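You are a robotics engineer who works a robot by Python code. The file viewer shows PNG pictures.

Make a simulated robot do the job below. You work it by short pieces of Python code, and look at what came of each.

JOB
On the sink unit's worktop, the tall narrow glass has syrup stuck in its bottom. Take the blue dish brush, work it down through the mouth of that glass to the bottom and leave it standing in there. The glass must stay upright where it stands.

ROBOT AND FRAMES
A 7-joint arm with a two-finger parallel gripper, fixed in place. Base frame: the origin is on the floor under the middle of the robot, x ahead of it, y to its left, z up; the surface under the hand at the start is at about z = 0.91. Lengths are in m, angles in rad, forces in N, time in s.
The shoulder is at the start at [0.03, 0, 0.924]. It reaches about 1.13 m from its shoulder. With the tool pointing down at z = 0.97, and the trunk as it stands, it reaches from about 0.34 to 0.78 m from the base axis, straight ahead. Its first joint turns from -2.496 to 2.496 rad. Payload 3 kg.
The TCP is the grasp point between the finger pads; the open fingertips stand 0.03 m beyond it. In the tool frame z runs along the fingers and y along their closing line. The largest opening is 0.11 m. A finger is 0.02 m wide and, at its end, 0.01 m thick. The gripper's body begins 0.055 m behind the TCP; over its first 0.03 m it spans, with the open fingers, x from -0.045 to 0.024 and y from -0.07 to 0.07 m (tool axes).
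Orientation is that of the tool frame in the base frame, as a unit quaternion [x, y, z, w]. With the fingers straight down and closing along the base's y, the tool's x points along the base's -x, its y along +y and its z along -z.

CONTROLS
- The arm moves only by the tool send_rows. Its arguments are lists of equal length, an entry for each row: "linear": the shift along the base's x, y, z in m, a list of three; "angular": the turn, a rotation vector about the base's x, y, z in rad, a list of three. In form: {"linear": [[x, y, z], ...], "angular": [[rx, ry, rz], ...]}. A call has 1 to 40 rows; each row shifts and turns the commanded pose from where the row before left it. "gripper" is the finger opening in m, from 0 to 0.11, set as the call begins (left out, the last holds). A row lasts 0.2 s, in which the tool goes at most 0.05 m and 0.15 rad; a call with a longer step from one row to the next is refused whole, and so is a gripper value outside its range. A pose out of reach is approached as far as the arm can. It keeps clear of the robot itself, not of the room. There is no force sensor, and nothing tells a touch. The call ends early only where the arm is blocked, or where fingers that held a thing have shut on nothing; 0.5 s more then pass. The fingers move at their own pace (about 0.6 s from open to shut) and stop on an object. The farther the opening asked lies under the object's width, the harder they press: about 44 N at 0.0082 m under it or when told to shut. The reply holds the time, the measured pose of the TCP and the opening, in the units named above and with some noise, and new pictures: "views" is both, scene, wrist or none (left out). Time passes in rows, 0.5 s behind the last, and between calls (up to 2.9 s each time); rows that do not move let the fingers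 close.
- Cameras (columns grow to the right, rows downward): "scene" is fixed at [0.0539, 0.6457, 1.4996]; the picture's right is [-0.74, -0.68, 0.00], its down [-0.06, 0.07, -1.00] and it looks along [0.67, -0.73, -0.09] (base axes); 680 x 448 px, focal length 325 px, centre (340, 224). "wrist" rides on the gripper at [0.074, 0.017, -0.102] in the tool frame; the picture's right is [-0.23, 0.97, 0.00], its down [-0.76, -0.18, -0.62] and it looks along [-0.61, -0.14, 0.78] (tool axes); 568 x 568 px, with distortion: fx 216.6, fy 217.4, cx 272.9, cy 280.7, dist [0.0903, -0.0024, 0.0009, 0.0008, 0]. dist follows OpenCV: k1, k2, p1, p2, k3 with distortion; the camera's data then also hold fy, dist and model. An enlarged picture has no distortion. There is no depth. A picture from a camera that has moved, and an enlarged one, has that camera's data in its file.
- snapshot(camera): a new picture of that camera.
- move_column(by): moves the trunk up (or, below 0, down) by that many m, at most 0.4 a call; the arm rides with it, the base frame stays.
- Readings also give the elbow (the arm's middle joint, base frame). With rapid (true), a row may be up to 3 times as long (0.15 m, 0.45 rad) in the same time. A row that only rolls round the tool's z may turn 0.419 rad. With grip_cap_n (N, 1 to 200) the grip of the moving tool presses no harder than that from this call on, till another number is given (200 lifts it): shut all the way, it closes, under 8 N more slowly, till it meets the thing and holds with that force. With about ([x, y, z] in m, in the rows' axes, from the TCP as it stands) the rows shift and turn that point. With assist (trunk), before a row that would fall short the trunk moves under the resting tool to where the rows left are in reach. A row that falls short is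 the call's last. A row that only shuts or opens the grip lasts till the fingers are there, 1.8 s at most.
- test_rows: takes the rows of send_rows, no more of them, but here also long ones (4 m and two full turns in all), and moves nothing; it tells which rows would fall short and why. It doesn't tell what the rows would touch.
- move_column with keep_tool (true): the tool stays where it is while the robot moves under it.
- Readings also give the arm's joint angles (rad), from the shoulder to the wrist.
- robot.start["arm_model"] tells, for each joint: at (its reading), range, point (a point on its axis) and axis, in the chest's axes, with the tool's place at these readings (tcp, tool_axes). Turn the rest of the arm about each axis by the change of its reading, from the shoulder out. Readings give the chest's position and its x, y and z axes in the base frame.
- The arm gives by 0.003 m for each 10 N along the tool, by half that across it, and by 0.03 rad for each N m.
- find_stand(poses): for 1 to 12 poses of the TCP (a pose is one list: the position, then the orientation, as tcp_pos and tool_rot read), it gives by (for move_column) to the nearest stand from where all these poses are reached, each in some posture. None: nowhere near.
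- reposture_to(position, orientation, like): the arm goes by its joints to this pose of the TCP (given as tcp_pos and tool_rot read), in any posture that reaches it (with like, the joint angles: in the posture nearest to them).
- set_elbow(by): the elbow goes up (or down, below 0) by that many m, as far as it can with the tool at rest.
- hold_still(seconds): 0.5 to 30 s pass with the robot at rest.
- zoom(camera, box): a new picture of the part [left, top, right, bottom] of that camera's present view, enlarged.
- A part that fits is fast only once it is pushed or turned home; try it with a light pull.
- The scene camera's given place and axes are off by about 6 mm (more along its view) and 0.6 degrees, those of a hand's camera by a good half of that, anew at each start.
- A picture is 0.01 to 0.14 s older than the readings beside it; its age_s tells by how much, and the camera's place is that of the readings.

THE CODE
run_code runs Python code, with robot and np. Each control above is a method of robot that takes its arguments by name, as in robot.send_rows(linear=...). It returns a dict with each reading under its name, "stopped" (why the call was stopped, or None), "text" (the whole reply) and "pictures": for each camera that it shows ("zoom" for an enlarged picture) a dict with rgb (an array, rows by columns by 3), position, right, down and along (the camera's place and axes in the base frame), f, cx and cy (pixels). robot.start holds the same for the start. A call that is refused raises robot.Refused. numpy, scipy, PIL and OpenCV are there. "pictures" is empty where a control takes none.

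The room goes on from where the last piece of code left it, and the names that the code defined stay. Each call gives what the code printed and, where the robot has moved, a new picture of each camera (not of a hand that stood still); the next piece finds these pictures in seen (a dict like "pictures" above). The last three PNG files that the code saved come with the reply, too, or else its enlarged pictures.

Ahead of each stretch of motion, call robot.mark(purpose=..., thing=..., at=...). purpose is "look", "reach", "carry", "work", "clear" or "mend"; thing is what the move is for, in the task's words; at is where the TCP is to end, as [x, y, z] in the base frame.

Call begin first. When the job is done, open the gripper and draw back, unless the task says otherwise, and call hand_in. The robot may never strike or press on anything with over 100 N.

Request:
begin()

```text
The code runs in /workdir/runs/start0.
clock: 0.0
tcp_pos: [0.5617, -0.3498, 1.1924]
tool_rot: [0.0, 1.0, 0.001, 0.001]
opening: 0.1101
joint angles: [0.534, 0.283, 0.026, 0.065, -0.04, 0.677, -0.592]
elbow: [0.3661, -0.2187, 1.3994]
trunk travel left (down, up): [-0.302, 0.188]
chest position: [0.0008, -0.0007, 1.0077]
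chest axes: [[1.0, -0.0002, -0.0006], [0.0002, 1.0, 0.0001], [0.0006, -0.0001, 1.0]]
at 0 s; pictures: scene, wrist
```

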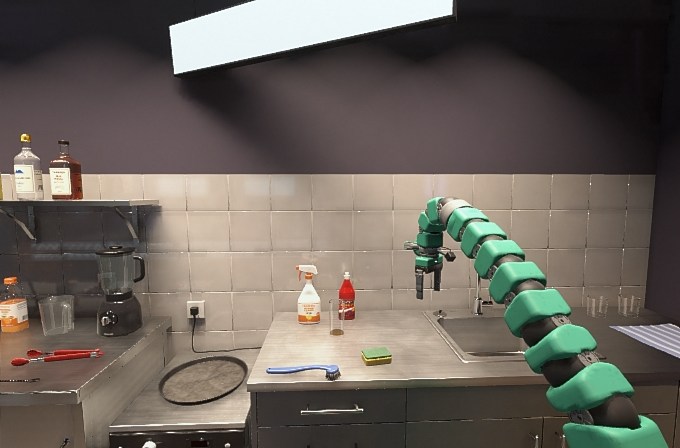

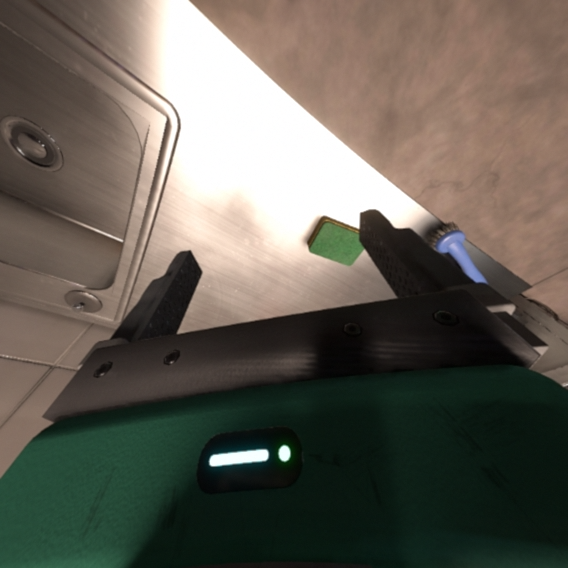

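```python
from PIL import Image
print(robot.start.keys())
print(robot.start['arm_model'])
for k,v in robot.start['pictures'].items():
    print(k,{a:b for a,b in v.items() if a!='rgb'})
Z={}
def zoom(cam,box,name):
    r=robot.zoom(camera=cam,box=box); p=r['pictures']['zoom']; Z[name]=p
    Image.fromarray(p['rgb']).save(name+'.png'); print(name,p['rgb'].shape,{a:b for a,b in p.items() if a!='rgb'})
    return p
zoom('scene',[240,250,440,410],'a')
zoom('scene',[255,335,355,405],'b')
zoom('scene',[300,280,375,350],'c')
```

```text
dict_keys(['stopped', 'text', 'clock', 'tcp_pos', 'tool_rot', 'opening', 'joint angles', 'elbow', 'trunk travel left (down, up)', 'chest position', 'chest axes', 'pictures', 'arm_model'])
{'at': [0.53337, 0.28362, 0.02688, 0.0644, -0.03962, 0.67736, -0.59114], 'range': [[-2.46091, 2.46091], [-0.41888, 0.64577], [-0.62832, 0.62832], [-0.29671, 0.64577], [-2.86234, 2.86234], [-0.68068, 0.68068], [-3.00197, 3.00197]], 'point': [[0.0294, 0.0, -0.0835], [0.08, -0.0298, 0.1313], [0.1721, -0.0865, 0.2263], [0.3647, -0.2181, 0.3937], [0.4181, -0.2541, 0.4258], [0.5609, -0.35, 0.3824], [0.561, -0.35, 0.3224]], 'axis': [[0.0006, -0.0001, -1.0], [1.5251, 2.5834, 0.0008], [1.1365, -0.6705, -1.5029], [2.1701, 3.3571, 0.1433], [0.7432, -0.4994, 0.4453], [1.6728, 2.4903, 0.001], [0.0006, 0.0, -1.0]], 'slides': [False, False, False, False, False, False, False], 'tcp': [0.561, -0.35, 0.1874], 'tool_axes': [[-1.0, 0.0004, -0.0006], [0.0004, 1.0, 0.0], [0.0006, 0.0, -1.0]]}
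scene {'position': array([0.0539, 0.6457, 1.4996]), 'right': array([-0.7359, -0.6771,  0.    ]), 'down': array([-0.0606,  0.0659, -0.996 ]), 'along': array([ 0.6743, -0.733 , -0.0896]), 'f': 324.7, 'cx': 340.0, 'cy': 224.0, 'age_s': 0.083}
wrist {'position': array([ 0.4887, -0.3338,  1.2938]), 'right': array([2.274e-01, 9.738e-01, 3.000e-04]), 'down': array([ 0.7615, -0.1779,  0.6232]), 'along': array([ 0.6069, -0.1414, -0.7821]), 'f': 216.6, 'cx': 272.9, 'cy': 280.7, 'fy': 217.4, 'dist': array([ 0.0903, -0.0024,  0.0009,  0.0008,  0.    ]), 'model': 'radial', 'age_s': 0.026}
a (448, 680, 3) {'position': array([0.0539, 0.6457, 1.4996]), 'right': array([-0.7359, -0.6771,  0.    ]), 'down': array([-0.0606,  0.0659, -0.996 ]), 'along': array([ 0.6743, -0.733 , -0.0896]), 'f': 909.1, 'cx': 340.0, 'cy': -72.8, 'age_s': 0.083}
b (448, 680, 3) {'position': array([0.0539, 0.6457, 1.4996]), 'right': array([-0.7359, -0.6771,  0.    ]), 'down': array([-0.0606,  0.0659, -0.996 ]), 'along': array([ 0.6743, -0.733 , -0.0896]), 'f': 2077.9, 'cx': 564.0, 'cy': -710.4, 'age_s': 0.083}
c (448, 680, 3) {'position': array([0.0539, 0.6457, 1.4996]), 'right': array([-0.7359, -0.6771,  0.    ]), 'down': array([-0.0606,  0.0659, -0.996 ]), 'along': array([ 0.6743, -0.733 , -0.0896]), 'f': 2077.9, 'cx': 356.0, 'cy': -358.4, 'age_s': 0.083}
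at 0 s; pictures: a.png, b.png, c.png
```

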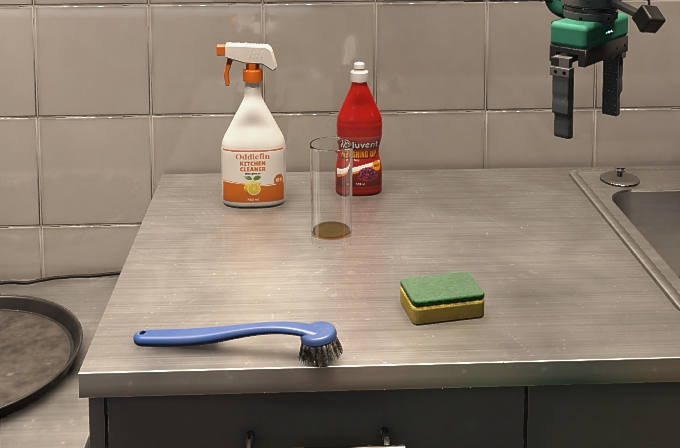

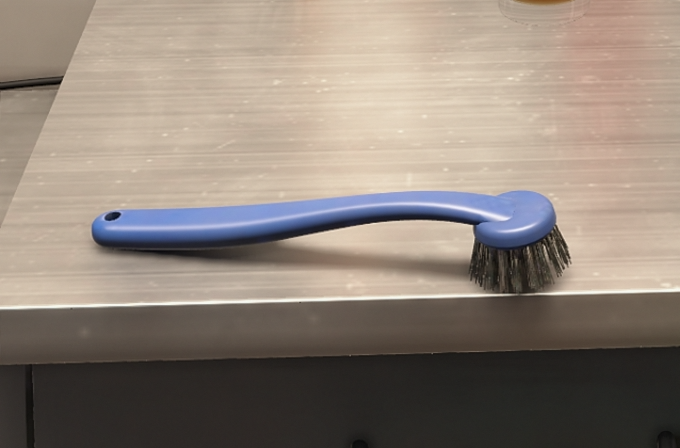

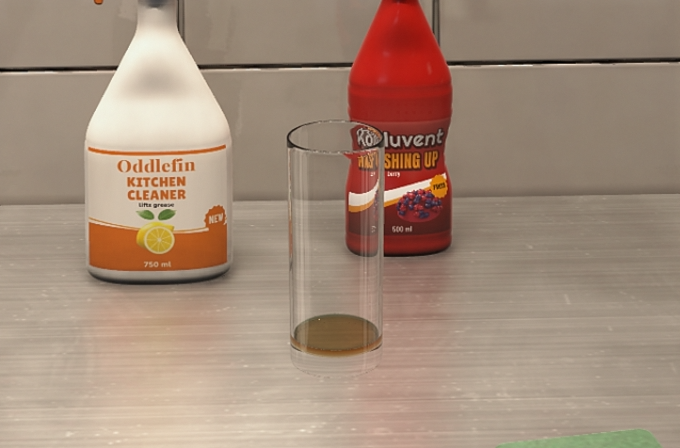

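```python
import cv2
np.set_printoptions(precision=4,suppress=True)
def ray(p,u,v):
    if 'dist' in p and p.get('dist') is not None:
        K=np.array([[p['f'],0,p['cx']],[0,p['fy'],p['cy']],[0,0,1]])
        x,y=cv2.undistortPointsIter(np.array([[[u,v]]],float),K,np.array(p['dist'],float),None,None,(3,100,1e-9))[0,0]
    else:
        x=(u-p['cx'])/p['f']; y=(v-p['cy'])/p.get('fy',p['f'])
    d=p['along']+x*p['right']+y*p['down']
    return np.array(p['position']),d/np.linalg.norm(d)
def onz(p,u,v,z):
    o,d=ray(p,u,v); return o+d*(z-o[2])/d[2]
def proj(p,P):
    q=np.array(P)-p['position']; x=q@p['right']/(q@p['along']); y=q@p['down']/(q@p['along'])
    if p.get('dist') is not None:
        k1,k2,p1,p2,k3=p['dist']; r2=x*x+y*y; s=1+k1*r2+k2*r2*r2
        x,y=x*s+2*p1*x*y+p2*(r2+2*x*x), y*s+p1*(r2+2*y*y)+2*p2*x*y
    return np.array([p['cx']+p['f']*x,p['cy']+p.get('fy',p['f'])*y]).T
def tri(rs):
    A=np.zeros((3,3));b=np.zeros(3)
    for o,d in rs:
        M=np.eye(3)-np.outer(d,d);A+=M;b+=M@o
    P=np.linalg.solve(A,b)
    return P,[np.linalg.norm((np.eye(3)-np.outer(d,d))@(P-o)) for o,d in rs]
for z in (0.90,0.91):
  print('glass base',onz(Z['c'],336,353,z), onz(Z['c'],290,353,z),onz(Z['c'],382,353,z))
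  print('brush head',onz(Z['b'],520,272,z),'tail',onz(Z['b'],95,240,z))
  print('edge',onz(Z['b'],0,308,z),onz(Z['b'],680,290,z))
zoom('wrist',[400,190,520,310],'w1')
zoom('wrist',[280,190,400,290],'w2')
zoom('scene',[345,325,420,385],'s2')
```

```text
glass base [ 0.9738 -0.3345  0.9   ] [ 0.9965 -0.3136  0.9   ] [ 0.9511 -0.3554  0.9   ]
brush head [ 0.7613 -0.0898  0.9   ] tail [0.9477 0.0407 0.9   ]
edge [0.9302 0.1092 0.9   ] [ 0.6903 -0.133   0.9   ]
glass base [ 0.9585 -0.3182  0.91  ] [ 0.9808 -0.2976  0.91  ] [ 0.9362 -0.3387  0.91  ]
brush head [ 0.7495 -0.0775  0.91  ] tail [0.9328 0.0508 0.91  ]
edge [0.9156 0.1182 0.91  ] [ 0.6797 -0.12    0.91  ]
w1 (568, 568, 3) {'position': array([ 0.4887, -0.3338,  1.2938]), 'right': array([0.2274, 0.9738, 0.0003]), 'down': array([ 0.7615, -0.1779,  0.6232]), 'along': array([ 0.6069, -0.1414, -0.7821]), 'f': 1069.8, 'cx': -572.5, 'cy': 428.4, 'age_s': 0.026}
w2 (568, 568, 3) {'position': array([ 0.4887, -0.3338,  1.2938]), 'right': array([0.2274, 0.9738, 0.0003]), 'down': array([ 0.7615, -0.1779,  0.6232]), 'along': array([ 0.6069, -0.1414, -0.7821]), 'f': 1056.9, 'cx': -33.9, 'cy': 478.6, 'age_s': 0.026}
s2 (448, 680, 3) {'position': array([0.0539, 0.6457, 1.4996]), 'right': array([-0.7359, -0.6771,  0.    ]), 'down': array([-0.0606,  0.0659, -0.996 ]), 'along': array([ 0.6743, -0.733 , -0.0896]), 'f': 2424.2, 'cx': 22.7, 'cy': -754.1, 'age_s': 0.083}
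at 0 s; pictures: w1.png, w2.png, s2.png
```

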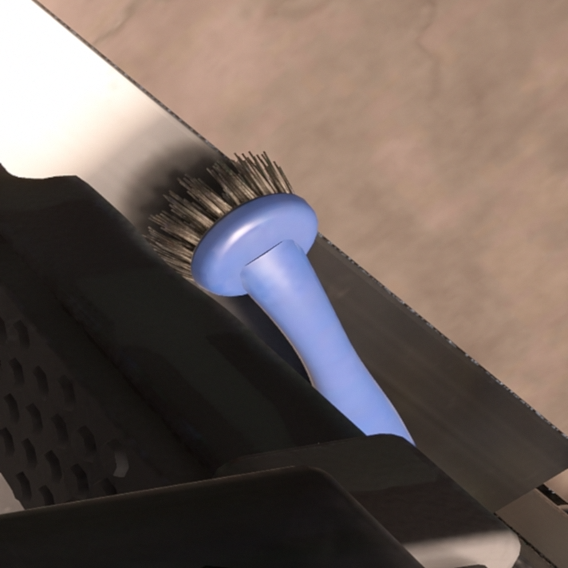

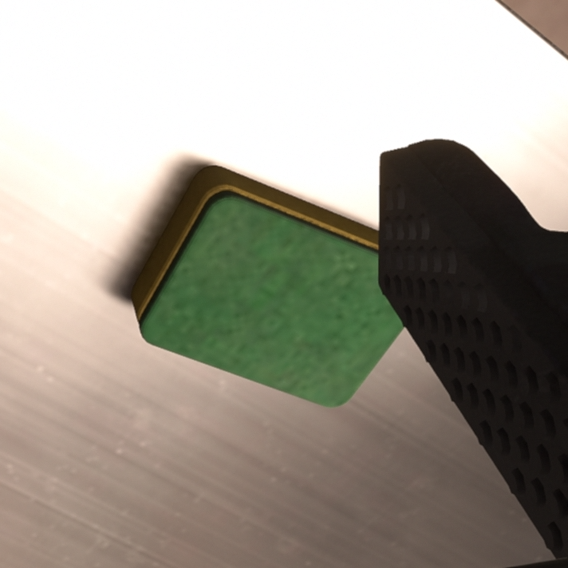

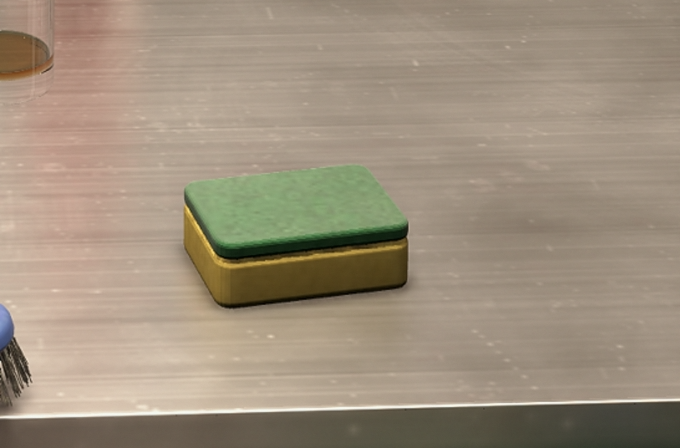

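```python
from scipy.spatial.transform import Rotation as R
# sponge top corners
print(tri([ray(Z['s2'],183,186),ray(Z['w2'],345,410)]))
print(tri([ray(Z['s2'],364,164),ray(Z['w2'],136,337)]))
print(tri([ray(Z['s2'],411,225),ray(Z['w2'],218,190)]))
print('head',tri([ray(Z['b'],515,218),ray(Z['w1'],255,244)]))
print('neck',tri([ray(Z['b'],511,207),ray(Z['w1'],268,250)]))
def frame(az,pitch,roll=0):
    # tool z at azimuth az, pitch: 0 = straight down, 90 = level
    a=np.radians(az);p=np.radians(pitch)
    return R.from_euler('z',a)*R.from_euler('y',-p)*R.from_quat([0,1,0,0])*R.from_euler('z',np.radians(roll))
def stand(poses):
    r=robot.find_stand(poses=[list(map(float,list(p)+list(q.as_quat()))) for p,q in poses]); return r
for pit in (0,10,20,30,40):
    r=stand([([0.87,0.01,0.945],frame(35,pit))]); print(pit,r['text'])
for pit in (60,75,90,100,110,120):
  for z in (1.12,1.28):
    r=stand([([0.955,-0.316,z],frame(-19,pit))]); print(pit,z,r['text'])
```

```text
(array([ 0.7631, -0.2396,  0.9398]), [np.float64(0.0005293225211051566), np.float64(0.0005293225211052647)])
(array([ 0.7105, -0.3178,  0.9397]), [np.float64(0.00027073273274017467), np.float64(0.0002707327327400936)])
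(array([ 0.6583, -0.2817,  0.9396]), [np.float64(0.000959596695774471), np.float64(0.0009595966957742463)])
head (array([ 0.7506, -0.076 ,  0.9379]), [np.float64(0.0009732885263781403), np.float64(0.0009732885263781344)])
neck (array([ 0.7511, -0.0744,  0.9436]), [np.float64(0.001692897707056376), np.float64(0.0016928977070563877)])
0 by: None
10 by: None
20 by: 0.1
30 by: 0.1
40 by: 0.1
60 1.12 by: None
60 1.28 by: None
75 1.12 by: 0.1
75 1.28 by: 0.1
90 1.12 by: 0.1
90 1.28 by: 0.1
100 1.12 by: 0.1
100 1.28 by: 0.1
110 1.12 by: 0.1
110 1.28 by: 0.1
120 1.12 by: None
120 1.28 by: 0.1
at 0 s; pictures: scene, wrist
```

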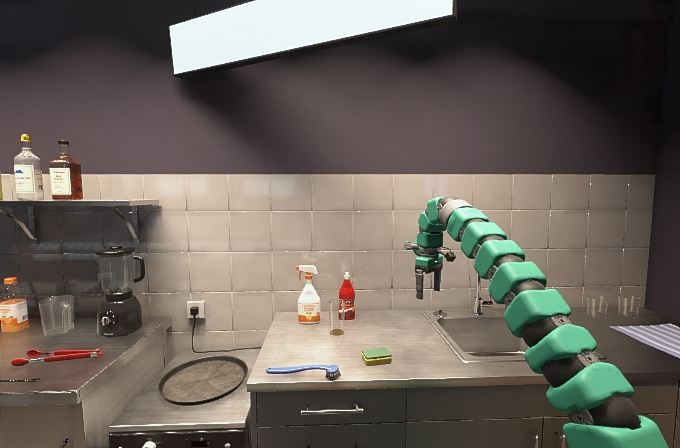

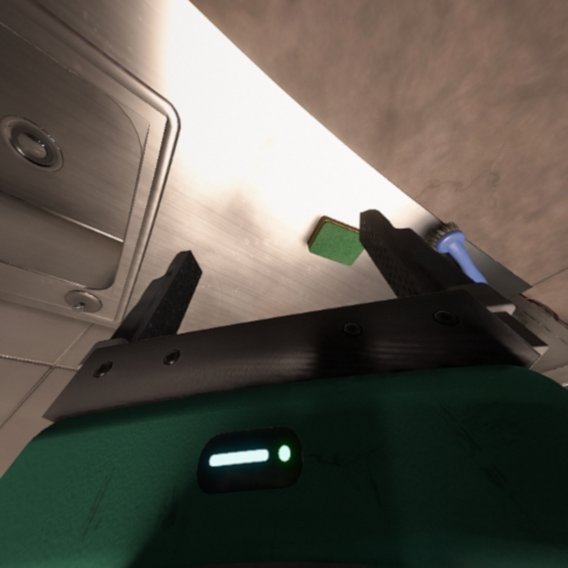

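```python
from PIL import ImageDraw
def crop(p,box,s,name,pts=(),grid=20,lines=()):
    im=Image.fromarray(np.clip(p['rgb'],0,255).astype('uint8')).crop(box).resize((int((box[2]-box[0])*s),int((box[3]-box[1])*s)),Image.BICUBIC)
    d=ImageDraw.Draw(im)
    if grid:
        for x in range((box[0]//grid+1)*grid,box[2],grid):
            X=(x-box[0])*s; d.line([X,0,X,8],fill='yellow'); d.text((X+2,8),str(x),fill='yellow')
            for y in range((box[1]//grid+1)*grid,box[3],grid):
                Y=(y-box[1])*s; d.point([(X,Y),(X+1,Y),(X,Y+1),(X-1,Y),(X,Y-1)],fill='yellow')
        for y in range((box[1]//grid+1)*grid,box[3],grid):
            Y=(y-box[1])*s; d.line([0,Y,8,Y],fill='yellow'); d.text((9,Y-4),str(y),fill='yellow')
    for q in pts:
        X=(q[0]-box[0])*s;Y=(q[1]-box[1])*s; d.ellipse([X-1.5,Y-1.5,X+1.5,Y+1.5],fill='lime')
    for l in lines:
        d.line([((q[0]-box[0])*s,(q[1]-box[1])*s) for q in l],fill='cyan')
    im.save(name+'.png')
def zavg(cam,box,name,n=4):
    ims=[]
    for i in range(n):
        p=robot.zoom(camera=cam,box=box)['pictures']['zoom']; ims.append(p['rgb'].astype(float))
    p=dict(p);p['rgb']=np.mean(ims,0).round().astype('uint8');Z[name]=p;return p
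crop(Z['b'],(80,170,340,290),4,'b1')
crop(Z['b'],(330,170,590,310),4,'b2')
crop(Z['c'],(260,100,420,390),4,'c1')
```

```text
at 0 s; pictures: b1.png, b2.png, c1.png
```

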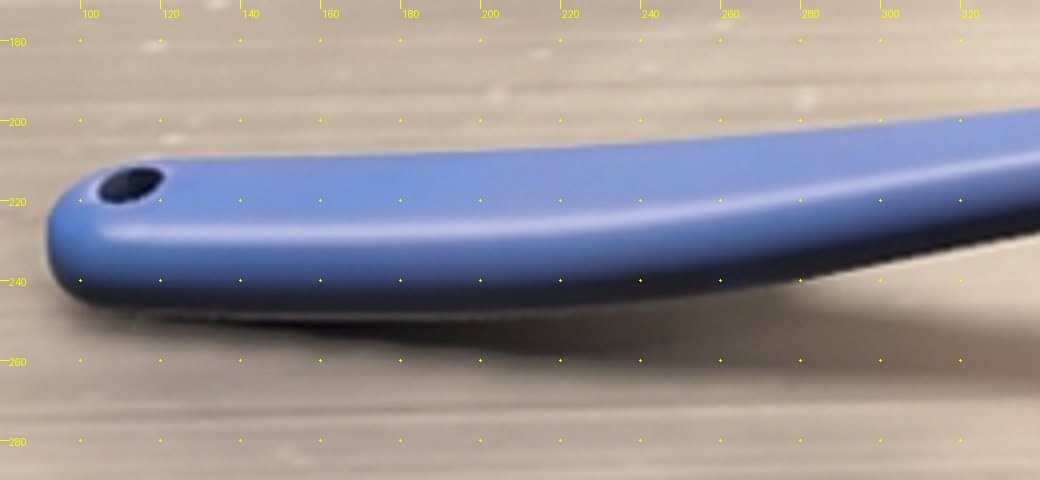

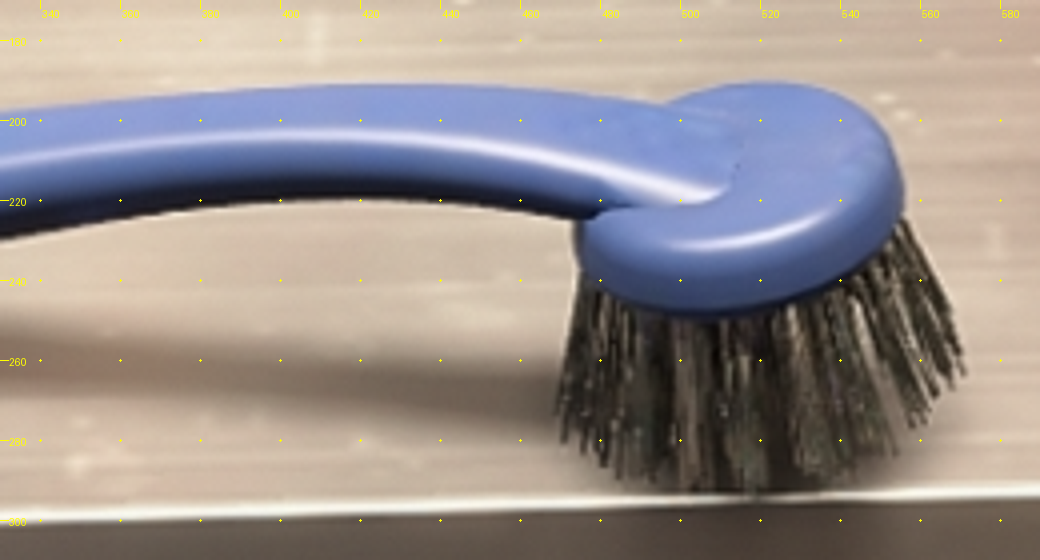

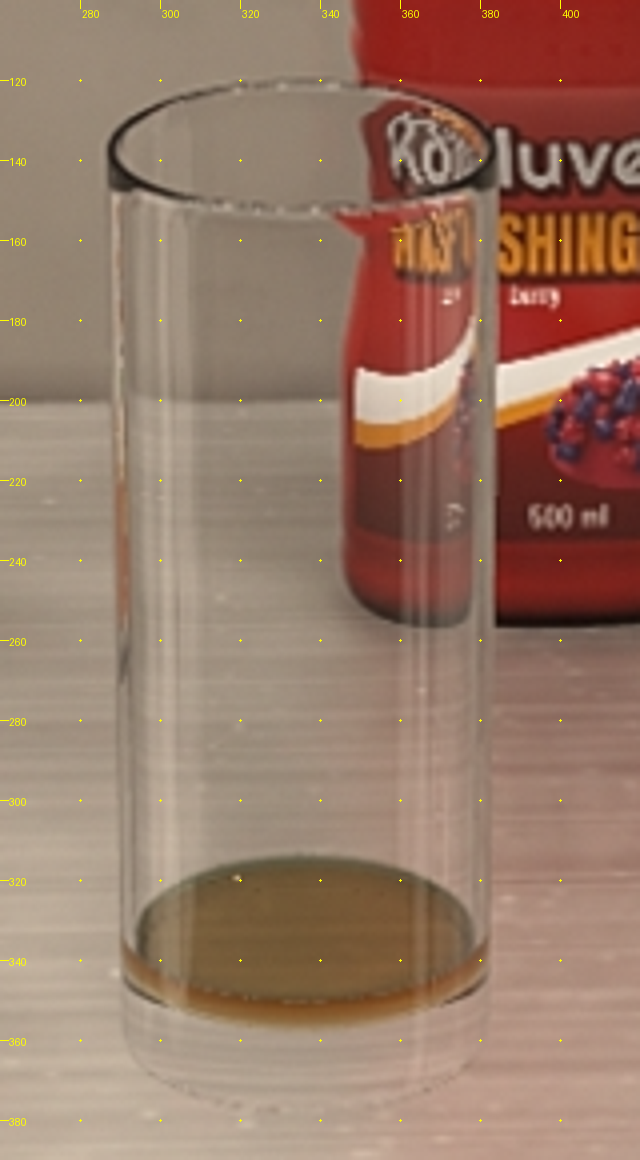

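```python
G=onz(Z['c'],336,357.5,0.91);print('G',G)
o,d=ray(Z['c'],335.4,136.3); t=np.linalg.norm((G-o)[:2])/np.linalg.norm(d[:2]); rim=o+t*d; print('rim',rim, 'OD',97/Z['c']['f']*((rim-o)@Z['c']['along']),'OD base',92/Z['c']['f']*((G-o)@Z['c']['along']))
o,d=ray(Z['c'],336,332.5); t=np.linalg.norm((G-o)[:2])/np.linalg.norm(d[:2]); print('syrup top',o+t*d)
o,d=ray(Z['c'],336,338); t=np.linalg.norm((G-o)[:2])/np.linalg.norm(d[:2]); print('syrup bottom',o+t*d)
H=onz(Z['b'],515,219.5,0.9375); T=onz(Z['b'],110,229.5,0.9185); print(H,T)
e=(T-H);e[2]=0;e/=np.linalg.norm(e);n=np.cross([0,0,1],e);print(np.degrees(np.arctan2(e[1],e[0])))
def onpl(p,u,v,P,n):
    o,d=ray(p,u,v);return o+d*((P-o)@n)/(d@n)
for u,a,b in [(92,231,231),(120,210,248.5),(160,209,250),(200,207.5,249.5),(240,205,246),(280,202,239.5),(320,198.5,231.5),(360,194,224),(400,191.5,220),(440,191.3,220.3),(475,193.7,225),(521,262,262),(571,259,259),(469,278,278)]:
    P=onpl(Z['b'],u,(a+b)/2,H,n); print(u,P,'s',round((P-H)@e,4),'thick',round(np.linalg.norm(P-o)*np.linalg.norm(ray(Z['b'],u,a)[1]-ray(Z['b'],u,b)[1]),4), proj(Z['w1'],P))
```

```text
G [ 0.9538 -0.3132  0.91  ]
rim [ 0.954  -0.313   1.0588] OD 0.06298003627442249 OD base 0.06032410051496514
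syrup top [ 0.9538 -0.3132  0.927 ]
syrup bottom [ 0.9538 -0.3132  0.9232]
[ 0.7517 -0.0762  0.9375] [0.9229 0.0483 0.9185]
36.03799701256281
92 [0.9307 0.054  0.9171] s 0.2214 thick 0.0 [434.1198 497.4293]
120 [0.9185 0.0452 0.919 ] s 0.2063 thick 0.0182 [425.1613 484.6341]
160 [0.9013 0.0326 0.9202] s 0.185 thick 0.0193 [409.6248 463.6659]
200 [0.8841 0.0201 0.9221] s 0.1638 thick 0.0198 [394.5929 442.8982]
240 [0.867  0.0077 0.9251] s 0.1426 thick 0.0192 [380.6815 422.8376]
280 [ 0.85   -0.0047  0.929 ] s 0.1216 thick 0.0176 [367.6748 403.2364]
320 [ 0.833  -0.017   0.9335] s 0.1006 thick 0.0154 [354.926  383.4712]
360 [ 0.8161 -0.0293  0.938 ] s 0.0797 thick 0.014 [341.7628 362.9125]
400 [ 0.7994 -0.0415  0.941 ] s 0.059 thick 0.0133 [325.4995 339.2431]
440 [ 0.7827 -0.0536  0.9423] s 0.0384 thick 0.0135 [305.563  312.0272]
475 [ 0.7682 -0.0642  0.9416] s 0.0204 thick 0.0145 [284.3801 284.7617]
521 [ 0.7492 -0.078   0.9152] s -0.003 thick 0.0 [216.2587 215.8362]
571 [ 0.7286 -0.093   0.9185] s -0.0285 thick 0.0 [190.5831 180.0823]
469 [ 0.7708 -0.0623  0.9049] s 0.0237 thick 0.0 [231.5089 242.7066]
at 0 s; pictures: none, as the robot has not moved
```

```python
from scipy.optimize import least_squares
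AM=robot.start['arm_model'];RG=np.array(AM['range'])
def fk(q,cz=1.0077):
    p=np.array([0.0294+0.0008,-0.0007,cz-0.0835]);M=R.from_rotvec([0,0,-q[0]]).as_matrix();pts=[p]
    def go(l):
        nonlocal p; p=p+M[:,2]*l; pts.append(p)
    def rot(ax,a):
        nonlocal M; v=np.zeros(3);v[ax]=a;M=M@cv2.Rodrigues(v)[0]
    go(0.085)
    for i in range(3): rot(1,q[1]);go(0.072)
    for i in range(2): rot(0,q[2]);go(0.072)
    for i in range(4): rot(1,q[3]);go(0.072)
    rot(2,q[4]);go(0.063)
    for i in range(3): rot(1,q[5]);go(0.072 if i<2 else 0.06)
    rot(2,q[6]);go(0.135)
    return p,M,np.array(pts)
p,M,_=fk(AM['at']);print(p,M)
def ik(P,Q,cz,q0):
    def f(q):
        p,M,_=fk(q,cz);return np.r_[(p-P),0.2*R.from_matrix(M@Q.as_matrix().T).as_rotvec(),1e-4*(q-q0)]
    s=least_squares(f,np.clip(q0,RG[:,0]+1e-3,RG[:,1]-1e-3),bounds=(RG[:,0],RG[:,1]),max_nfev=60);return s.x,np.linalg.norm(s.fun[:6])
q0=np.array([0,0.4,0,0.15,0,0.4,0])
for pit in (12,15,18,20,25):
    Q=frame(36,pit);tip=H+e*0.152;tip[2]=0.916;P=tip-0.03*Q.apply([0,0,1])
    print(pit,P,[(by,round(ik(P,Q,1.0077+by,q0)[1],4)) for by in (0,0.05,0.1,0.15)])
for pit in (95,100,105,110):
  for z in (1.10,1.27):
    Q=frame(-19,pit);P=np.array([0.954,-0.313,z])
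    print(pit,z,[(by,round(ik(P,Q,1.0077+by,q0)[1],4)) for by in (0,0.05,0.1,0.15)])
```

```text
[ 0.562  -0.3508  1.1949] [[-1.      0.0003 -0.    ]
 [ 0.0003  1.     -0.    ]
 [ 0.     -0.     -1.    ]]
12 [0.8695 0.0095 0.9453] [(0, np.float64(0.0228)), (0.05, np.float64(0.0189)), (0.1, np.float64(0.0171)), (0.15, np.float64(0.0175))]
15 [0.8683 0.0086 0.945 ] [(0, np.float64(0.0156)), (0.05, np.float64(0.0118)), (0.1, np.float64(0.0101)), (0.15, np.float64(0.0105))]
18 [0.8671 0.0078 0.9445] [(0, np.float64(0.0085)), (0.05, np.float64(0.0048)), (0.1, np.float64(0.0032)), (0.15, np.float64(0.0038))]
20 [0.8663 0.0072 0.9442] [(0, np.float64(0.0038)), (0.05, np.float64(0.0002)), (0.1, np.float64(0.0)), (0.15, np.float64(0.0))]
25 [0.8643 0.0057 0.9432] [(0, np.float64(0.0)), (0.05, np.float64(0.0)), (0.1, np.float64(0.0)), (0.15, np.float64(0.0))]
95 1.1 [(0, np.float64(0.0)), (0.05, np.float64(0.0)), (0.1, np.float64(0.0)), (0.15, np.float64(0.0))]
95 1.27 [(0, np.float64(0.0)), (0.05, np.float64(0.0)), (0.1, np.float64(0.0)), (0.15, np.float64(0.0))]
100 1.1 [(0, np.float64(0.0)), (0.05, np.float64(0.0)), (0.1, np.float64(0.0)), (0.15, np.float64(0.0))]
100 1.27 [(0, np.float64(0.0)), (0.05, np.float64(0.0)), (0.1, np.float64(0.0)), (0.15, np.float64(0.0))]
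105 1.1 [(0, np.float64(0.0)), (0.05, np.float64(0.0)), (0.1, np.float64(0.0)), (0.15, np.float64(0.0))]
105 1.27 [(0, np.float64(0.0)), (0.05, np.float64(0.0)), (0.1, np.float64(0.0)), (0.15, np.float64(0.0))]
110 1.1 [(0, np.float64(0.0)), (0.05, np.float64(0.0)), (0.1, np.float64(0.0)), (0.15, np.float64(0.0053))]
110 1.27 [(0, np.float64(0.0)), (0.05, np.float64(0.0)), (0.1, np.float64(0.0)), (0.15, np.float64(0.0))]
at 0 s; pictures: none, as the robot has not moved
```

```python
V={}
def grab(cam,box,name):
    r=robot.zoom(camera=cam,box=[int(round(b)) for b in box]); p=dict(r['pictures']['zoom']); Z[name]=p; return r
def around(cam,P,half,name,base):
    u,v=proj(base,P); W,Hh=(680,448) if cam=='scene' else (568,568)
    hx=half*(680/448 if cam=='scene' else 1)
    u=np.clip(u,hx,W-hx);v=np.clip(v,half,Hh-half)
    return grab(cam,[u-hx,v-half,u+hx,v+half],name)
S0=robot.start['pictures']['scene']
r=around('scene',[0.56,-0.35,1.24],38,'g0',S0); print(r['text'])
def tiles(tag):
    r=robot.snapshot(camera='wrist'); Z[tag]=r['pictures']['wrist']
    for i in range(3):
        for j in range(2):
            grab('wrist',[i*180,j*160,i*180+208,j*160+208],f'{tag}_{i}{j}')
    return r
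r=tiles('W0');print(r['text'])
crop(Z['g0'],(200,20,540,420),3,'g0')
crop(Z['W0_01'],(0,0,568,568),1.6,'t1',grid=50)
crop(Z['W0_10'],(0,0,568,568),1.6,'t2',grid=50)
```

```text
5.89 times; it has an f, cx and cy of its own
taken
at 0 s; pictures: g0.png, t1.png, t2.png
```

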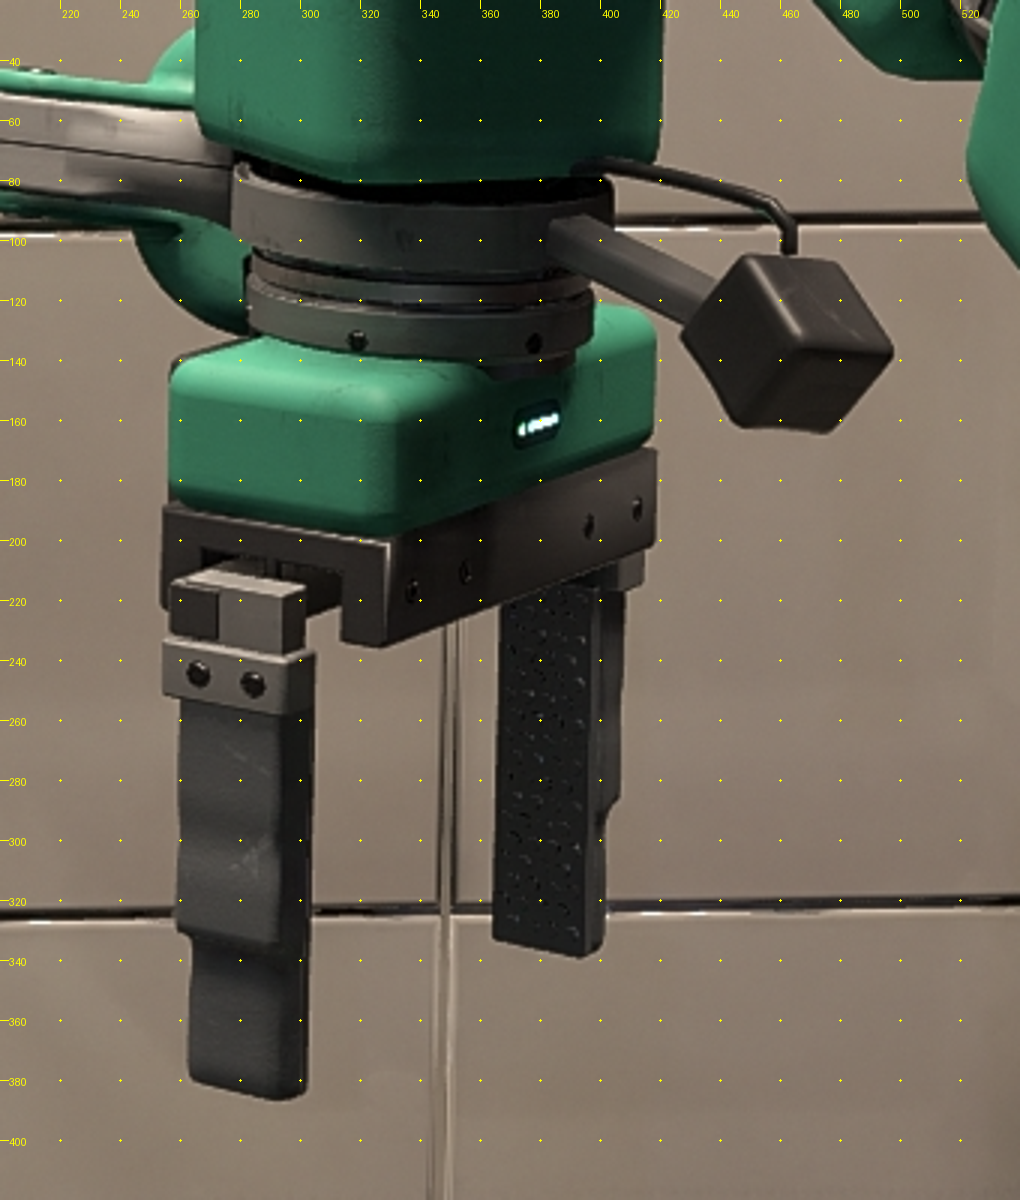

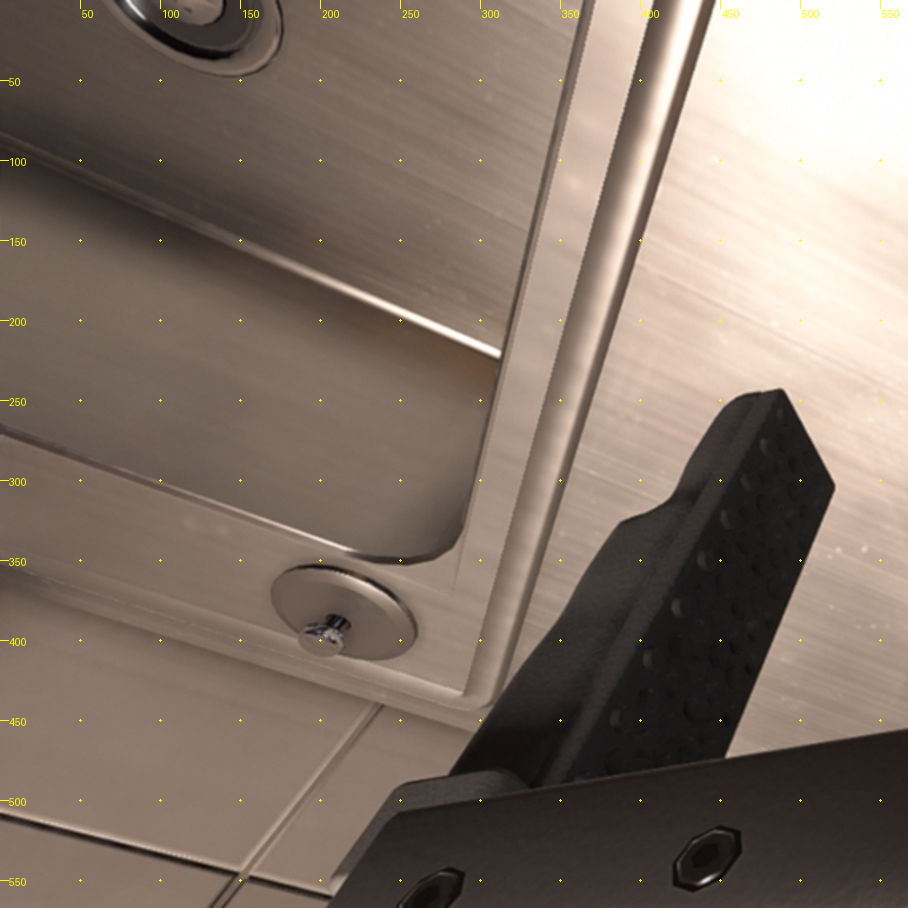

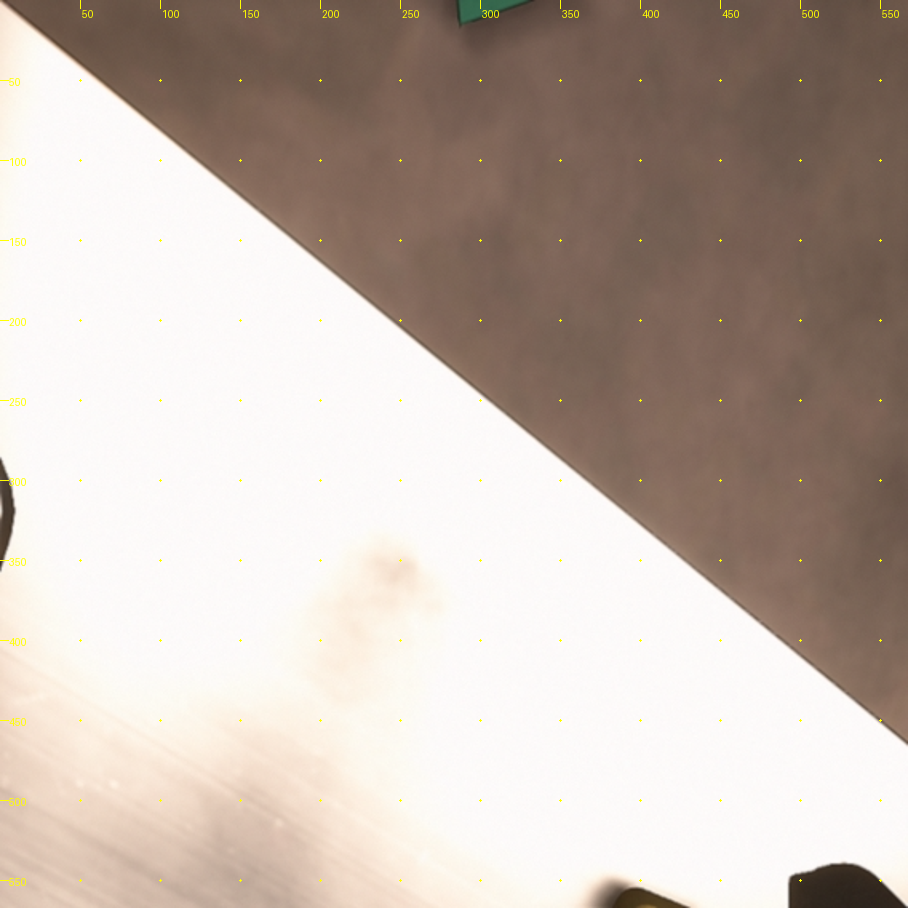

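```python
from scipy.spatial.transform import Slerp, RotationSpline
from scipy.interpolate import CubicSpline
LOG={'0':robot.start}
def state(r): return np.array(r['tcp_pos']),R.from_quat(r['tool_rot'])
def show(r):
    print({k:r[k] for k in ('stopped','clock','tcp_pos','tool_rot','opening','joint angles','elbow','chest position')})
def rows(Ps,Qs):
    lin=np.diff(np.array(Ps),axis=0); ang=np.array([(Qs[i+1]*Qs[i].inv()).as_rotvec() for i in range(len(Qs)-1)])
    return dict(linear=lin.tolist(),angular=ang.tolist())
def ease(n):
    t=np.linspace(0,1,n+1);return 0.7*(3*t*t-2*t**3)+0.3*t
def line(P0,Q0,P1,Q1,n):
    s=ease(n);rv=(Q1*Q0.inv()).as_rotvec()
    return [P0+(P1-P0)*a for a in s],[R.from_rotvec(rv*a)*Q0 for a in s]
W0=robot.start['pictures']['wrist']
Q00=R.from_quat([0,1,0,0])
def wcam(P,Q):
    c=dict(W0); D=Q*Q00.inv()
    c['position']=P+Q.apply([0.074,0.017,-0.102])
    for k in ('right','down','along'): c[k]=D.apply(W0[k])
    return c
Qg=frame(36,22);tip=H+e*0.152;tip[2]=0.917;Pg=tip-0.03*Qg.apply([0,0,1])
Ppre=Pg-0.075*Qg.apply([0,0,1])
robot.mark(purpose='reach',thing='blue dish brush',at=Pg.tolist())
r=robot.move_column(by=0.09,keep_tool=True);show(r);last=r
P0,Q0=state(r)
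Ps,Qs=line(P0,Q0,Ppre,Qg,14)
print(robot.test_rows(**rows(Ps+[Pg],Qs+[Qg]))['text'])
for f,az,pit in [(0.4,5,20),(0.5,10,22),(0.4,12,15),(0.5,18,20)]:
    P=P0+(Ppre-P0)*f+[0,0,0.025];c=wcam(P,frame(az,pit));print(f,P,proj(c,G),proj(c,rim),proj(c,H),proj(c,T))
```

```text
{'stopped': None, 'clock': 2.1, 'tcp_pos': [0.5614, -0.3494, 1.192], 'tool_rot': [0.0, 1.0, 0.001, 0.0], 'opening': 0.1101, 'joint angles': [0.511, 0.26, 0.047, 0.178, -0.066, 0.55, -0.581], 'elbow': [0.364, -0.221, 1.4751], 'chest position': [0.0002, -0.0007, 1.0968]}
every row is in reach
0.4 [ 0.6739 -0.2136  1.1459] [237.4703 260.4084] [236.8618 322.5945] [372.8677 158.1158] [412.8574 227.8069]
0.5 [ 0.7021 -0.1797  1.1282] [204.5194 253.9995] [198.3226 323.411 ] [348.1589 150.1542] [387.1027 229.8272]
0.4 [ 0.6739 -0.2136  1.1459] [224.2237 271.9137] [217.9342 335.1589] [361.4195 187.9481] [392.1371 256.3793]
0.5 [ 0.7021 -0.1797  1.1282] [185.5162 254.0862] [172.98   326.0601] [338.6518 169.2982] [364.9657 247.8346]
at 2 s; pictures: scene, wrist
```

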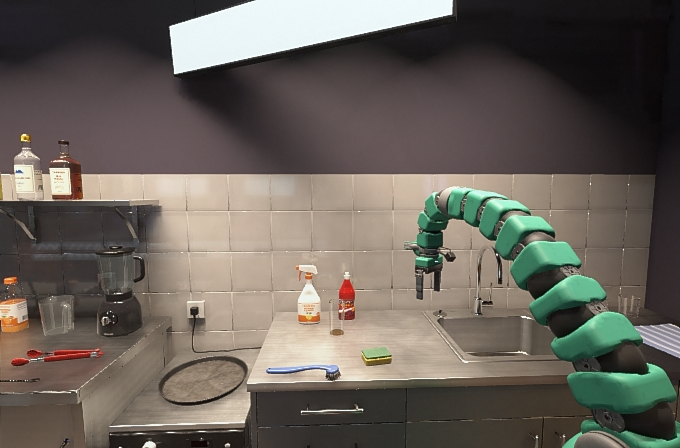

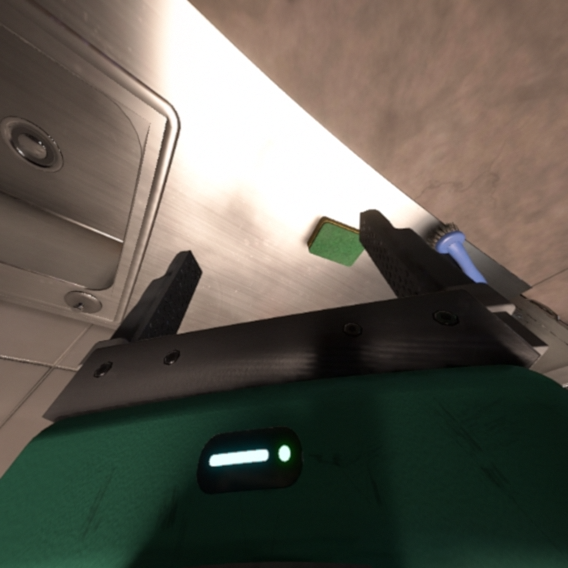

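```python
P1=np.array([0.674,-0.214,1.146]);Q1=frame(7,22)
Ps,Qs=line(P0,Q0,P1,Q1,7)
r=robot.send_rows(**rows(Ps,Qs),views='both');show(r);LOG['1']=r;last=r
cmdP,cmdQ=P1,Q1
print(state(r)[0]-P1,(state(r)[1]*Q1.inv()).as_rotvec())
tiles('W1')
around('scene',P1+Q1.apply([0,0,-0.05]),38,'g1',S0)
around('wrist',(G+rim)/2,50,'W1g',Z['W1'])
around('wrist',(H+T)/2,65,'W1b',Z['W1'])
crop(Z['W1g'],(0,0,568,568),2,'t1',grid=50,pts=[proj(Z['W1g'],G),proj(Z['W1g'],rim)])
crop(Z['W1b'],(0,0,568,568),2,'t2',grid=50,pts=[proj(Z['W1b'],H),proj(Z['W1b'],T)])
crop(Z['g1'],(160,20,540,420),3,'t3')
```

```text
{'stopped': None, 'clock': 4.5, 'tcp_pos': [0.6746, -0.2135, 1.1468], 'tool_rot': [-0.058, 0.98, 0.01, 0.191], 'opening': 0.1101, 'joint angles': [0.309, 0.222, 0.07, 0.298, 0.098, 0.314, -0.574], 'elbow': [0.3769, -0.1504, 1.4645], 'chest position': [0.0002, -0.0006, 1.0969]}
[0.0006 0.0005 0.0008] [-0.0024 -0.0011 -0.0044]
at 5 s; pictures: scene, wrist, t1.png, t2.png, t3.png
```

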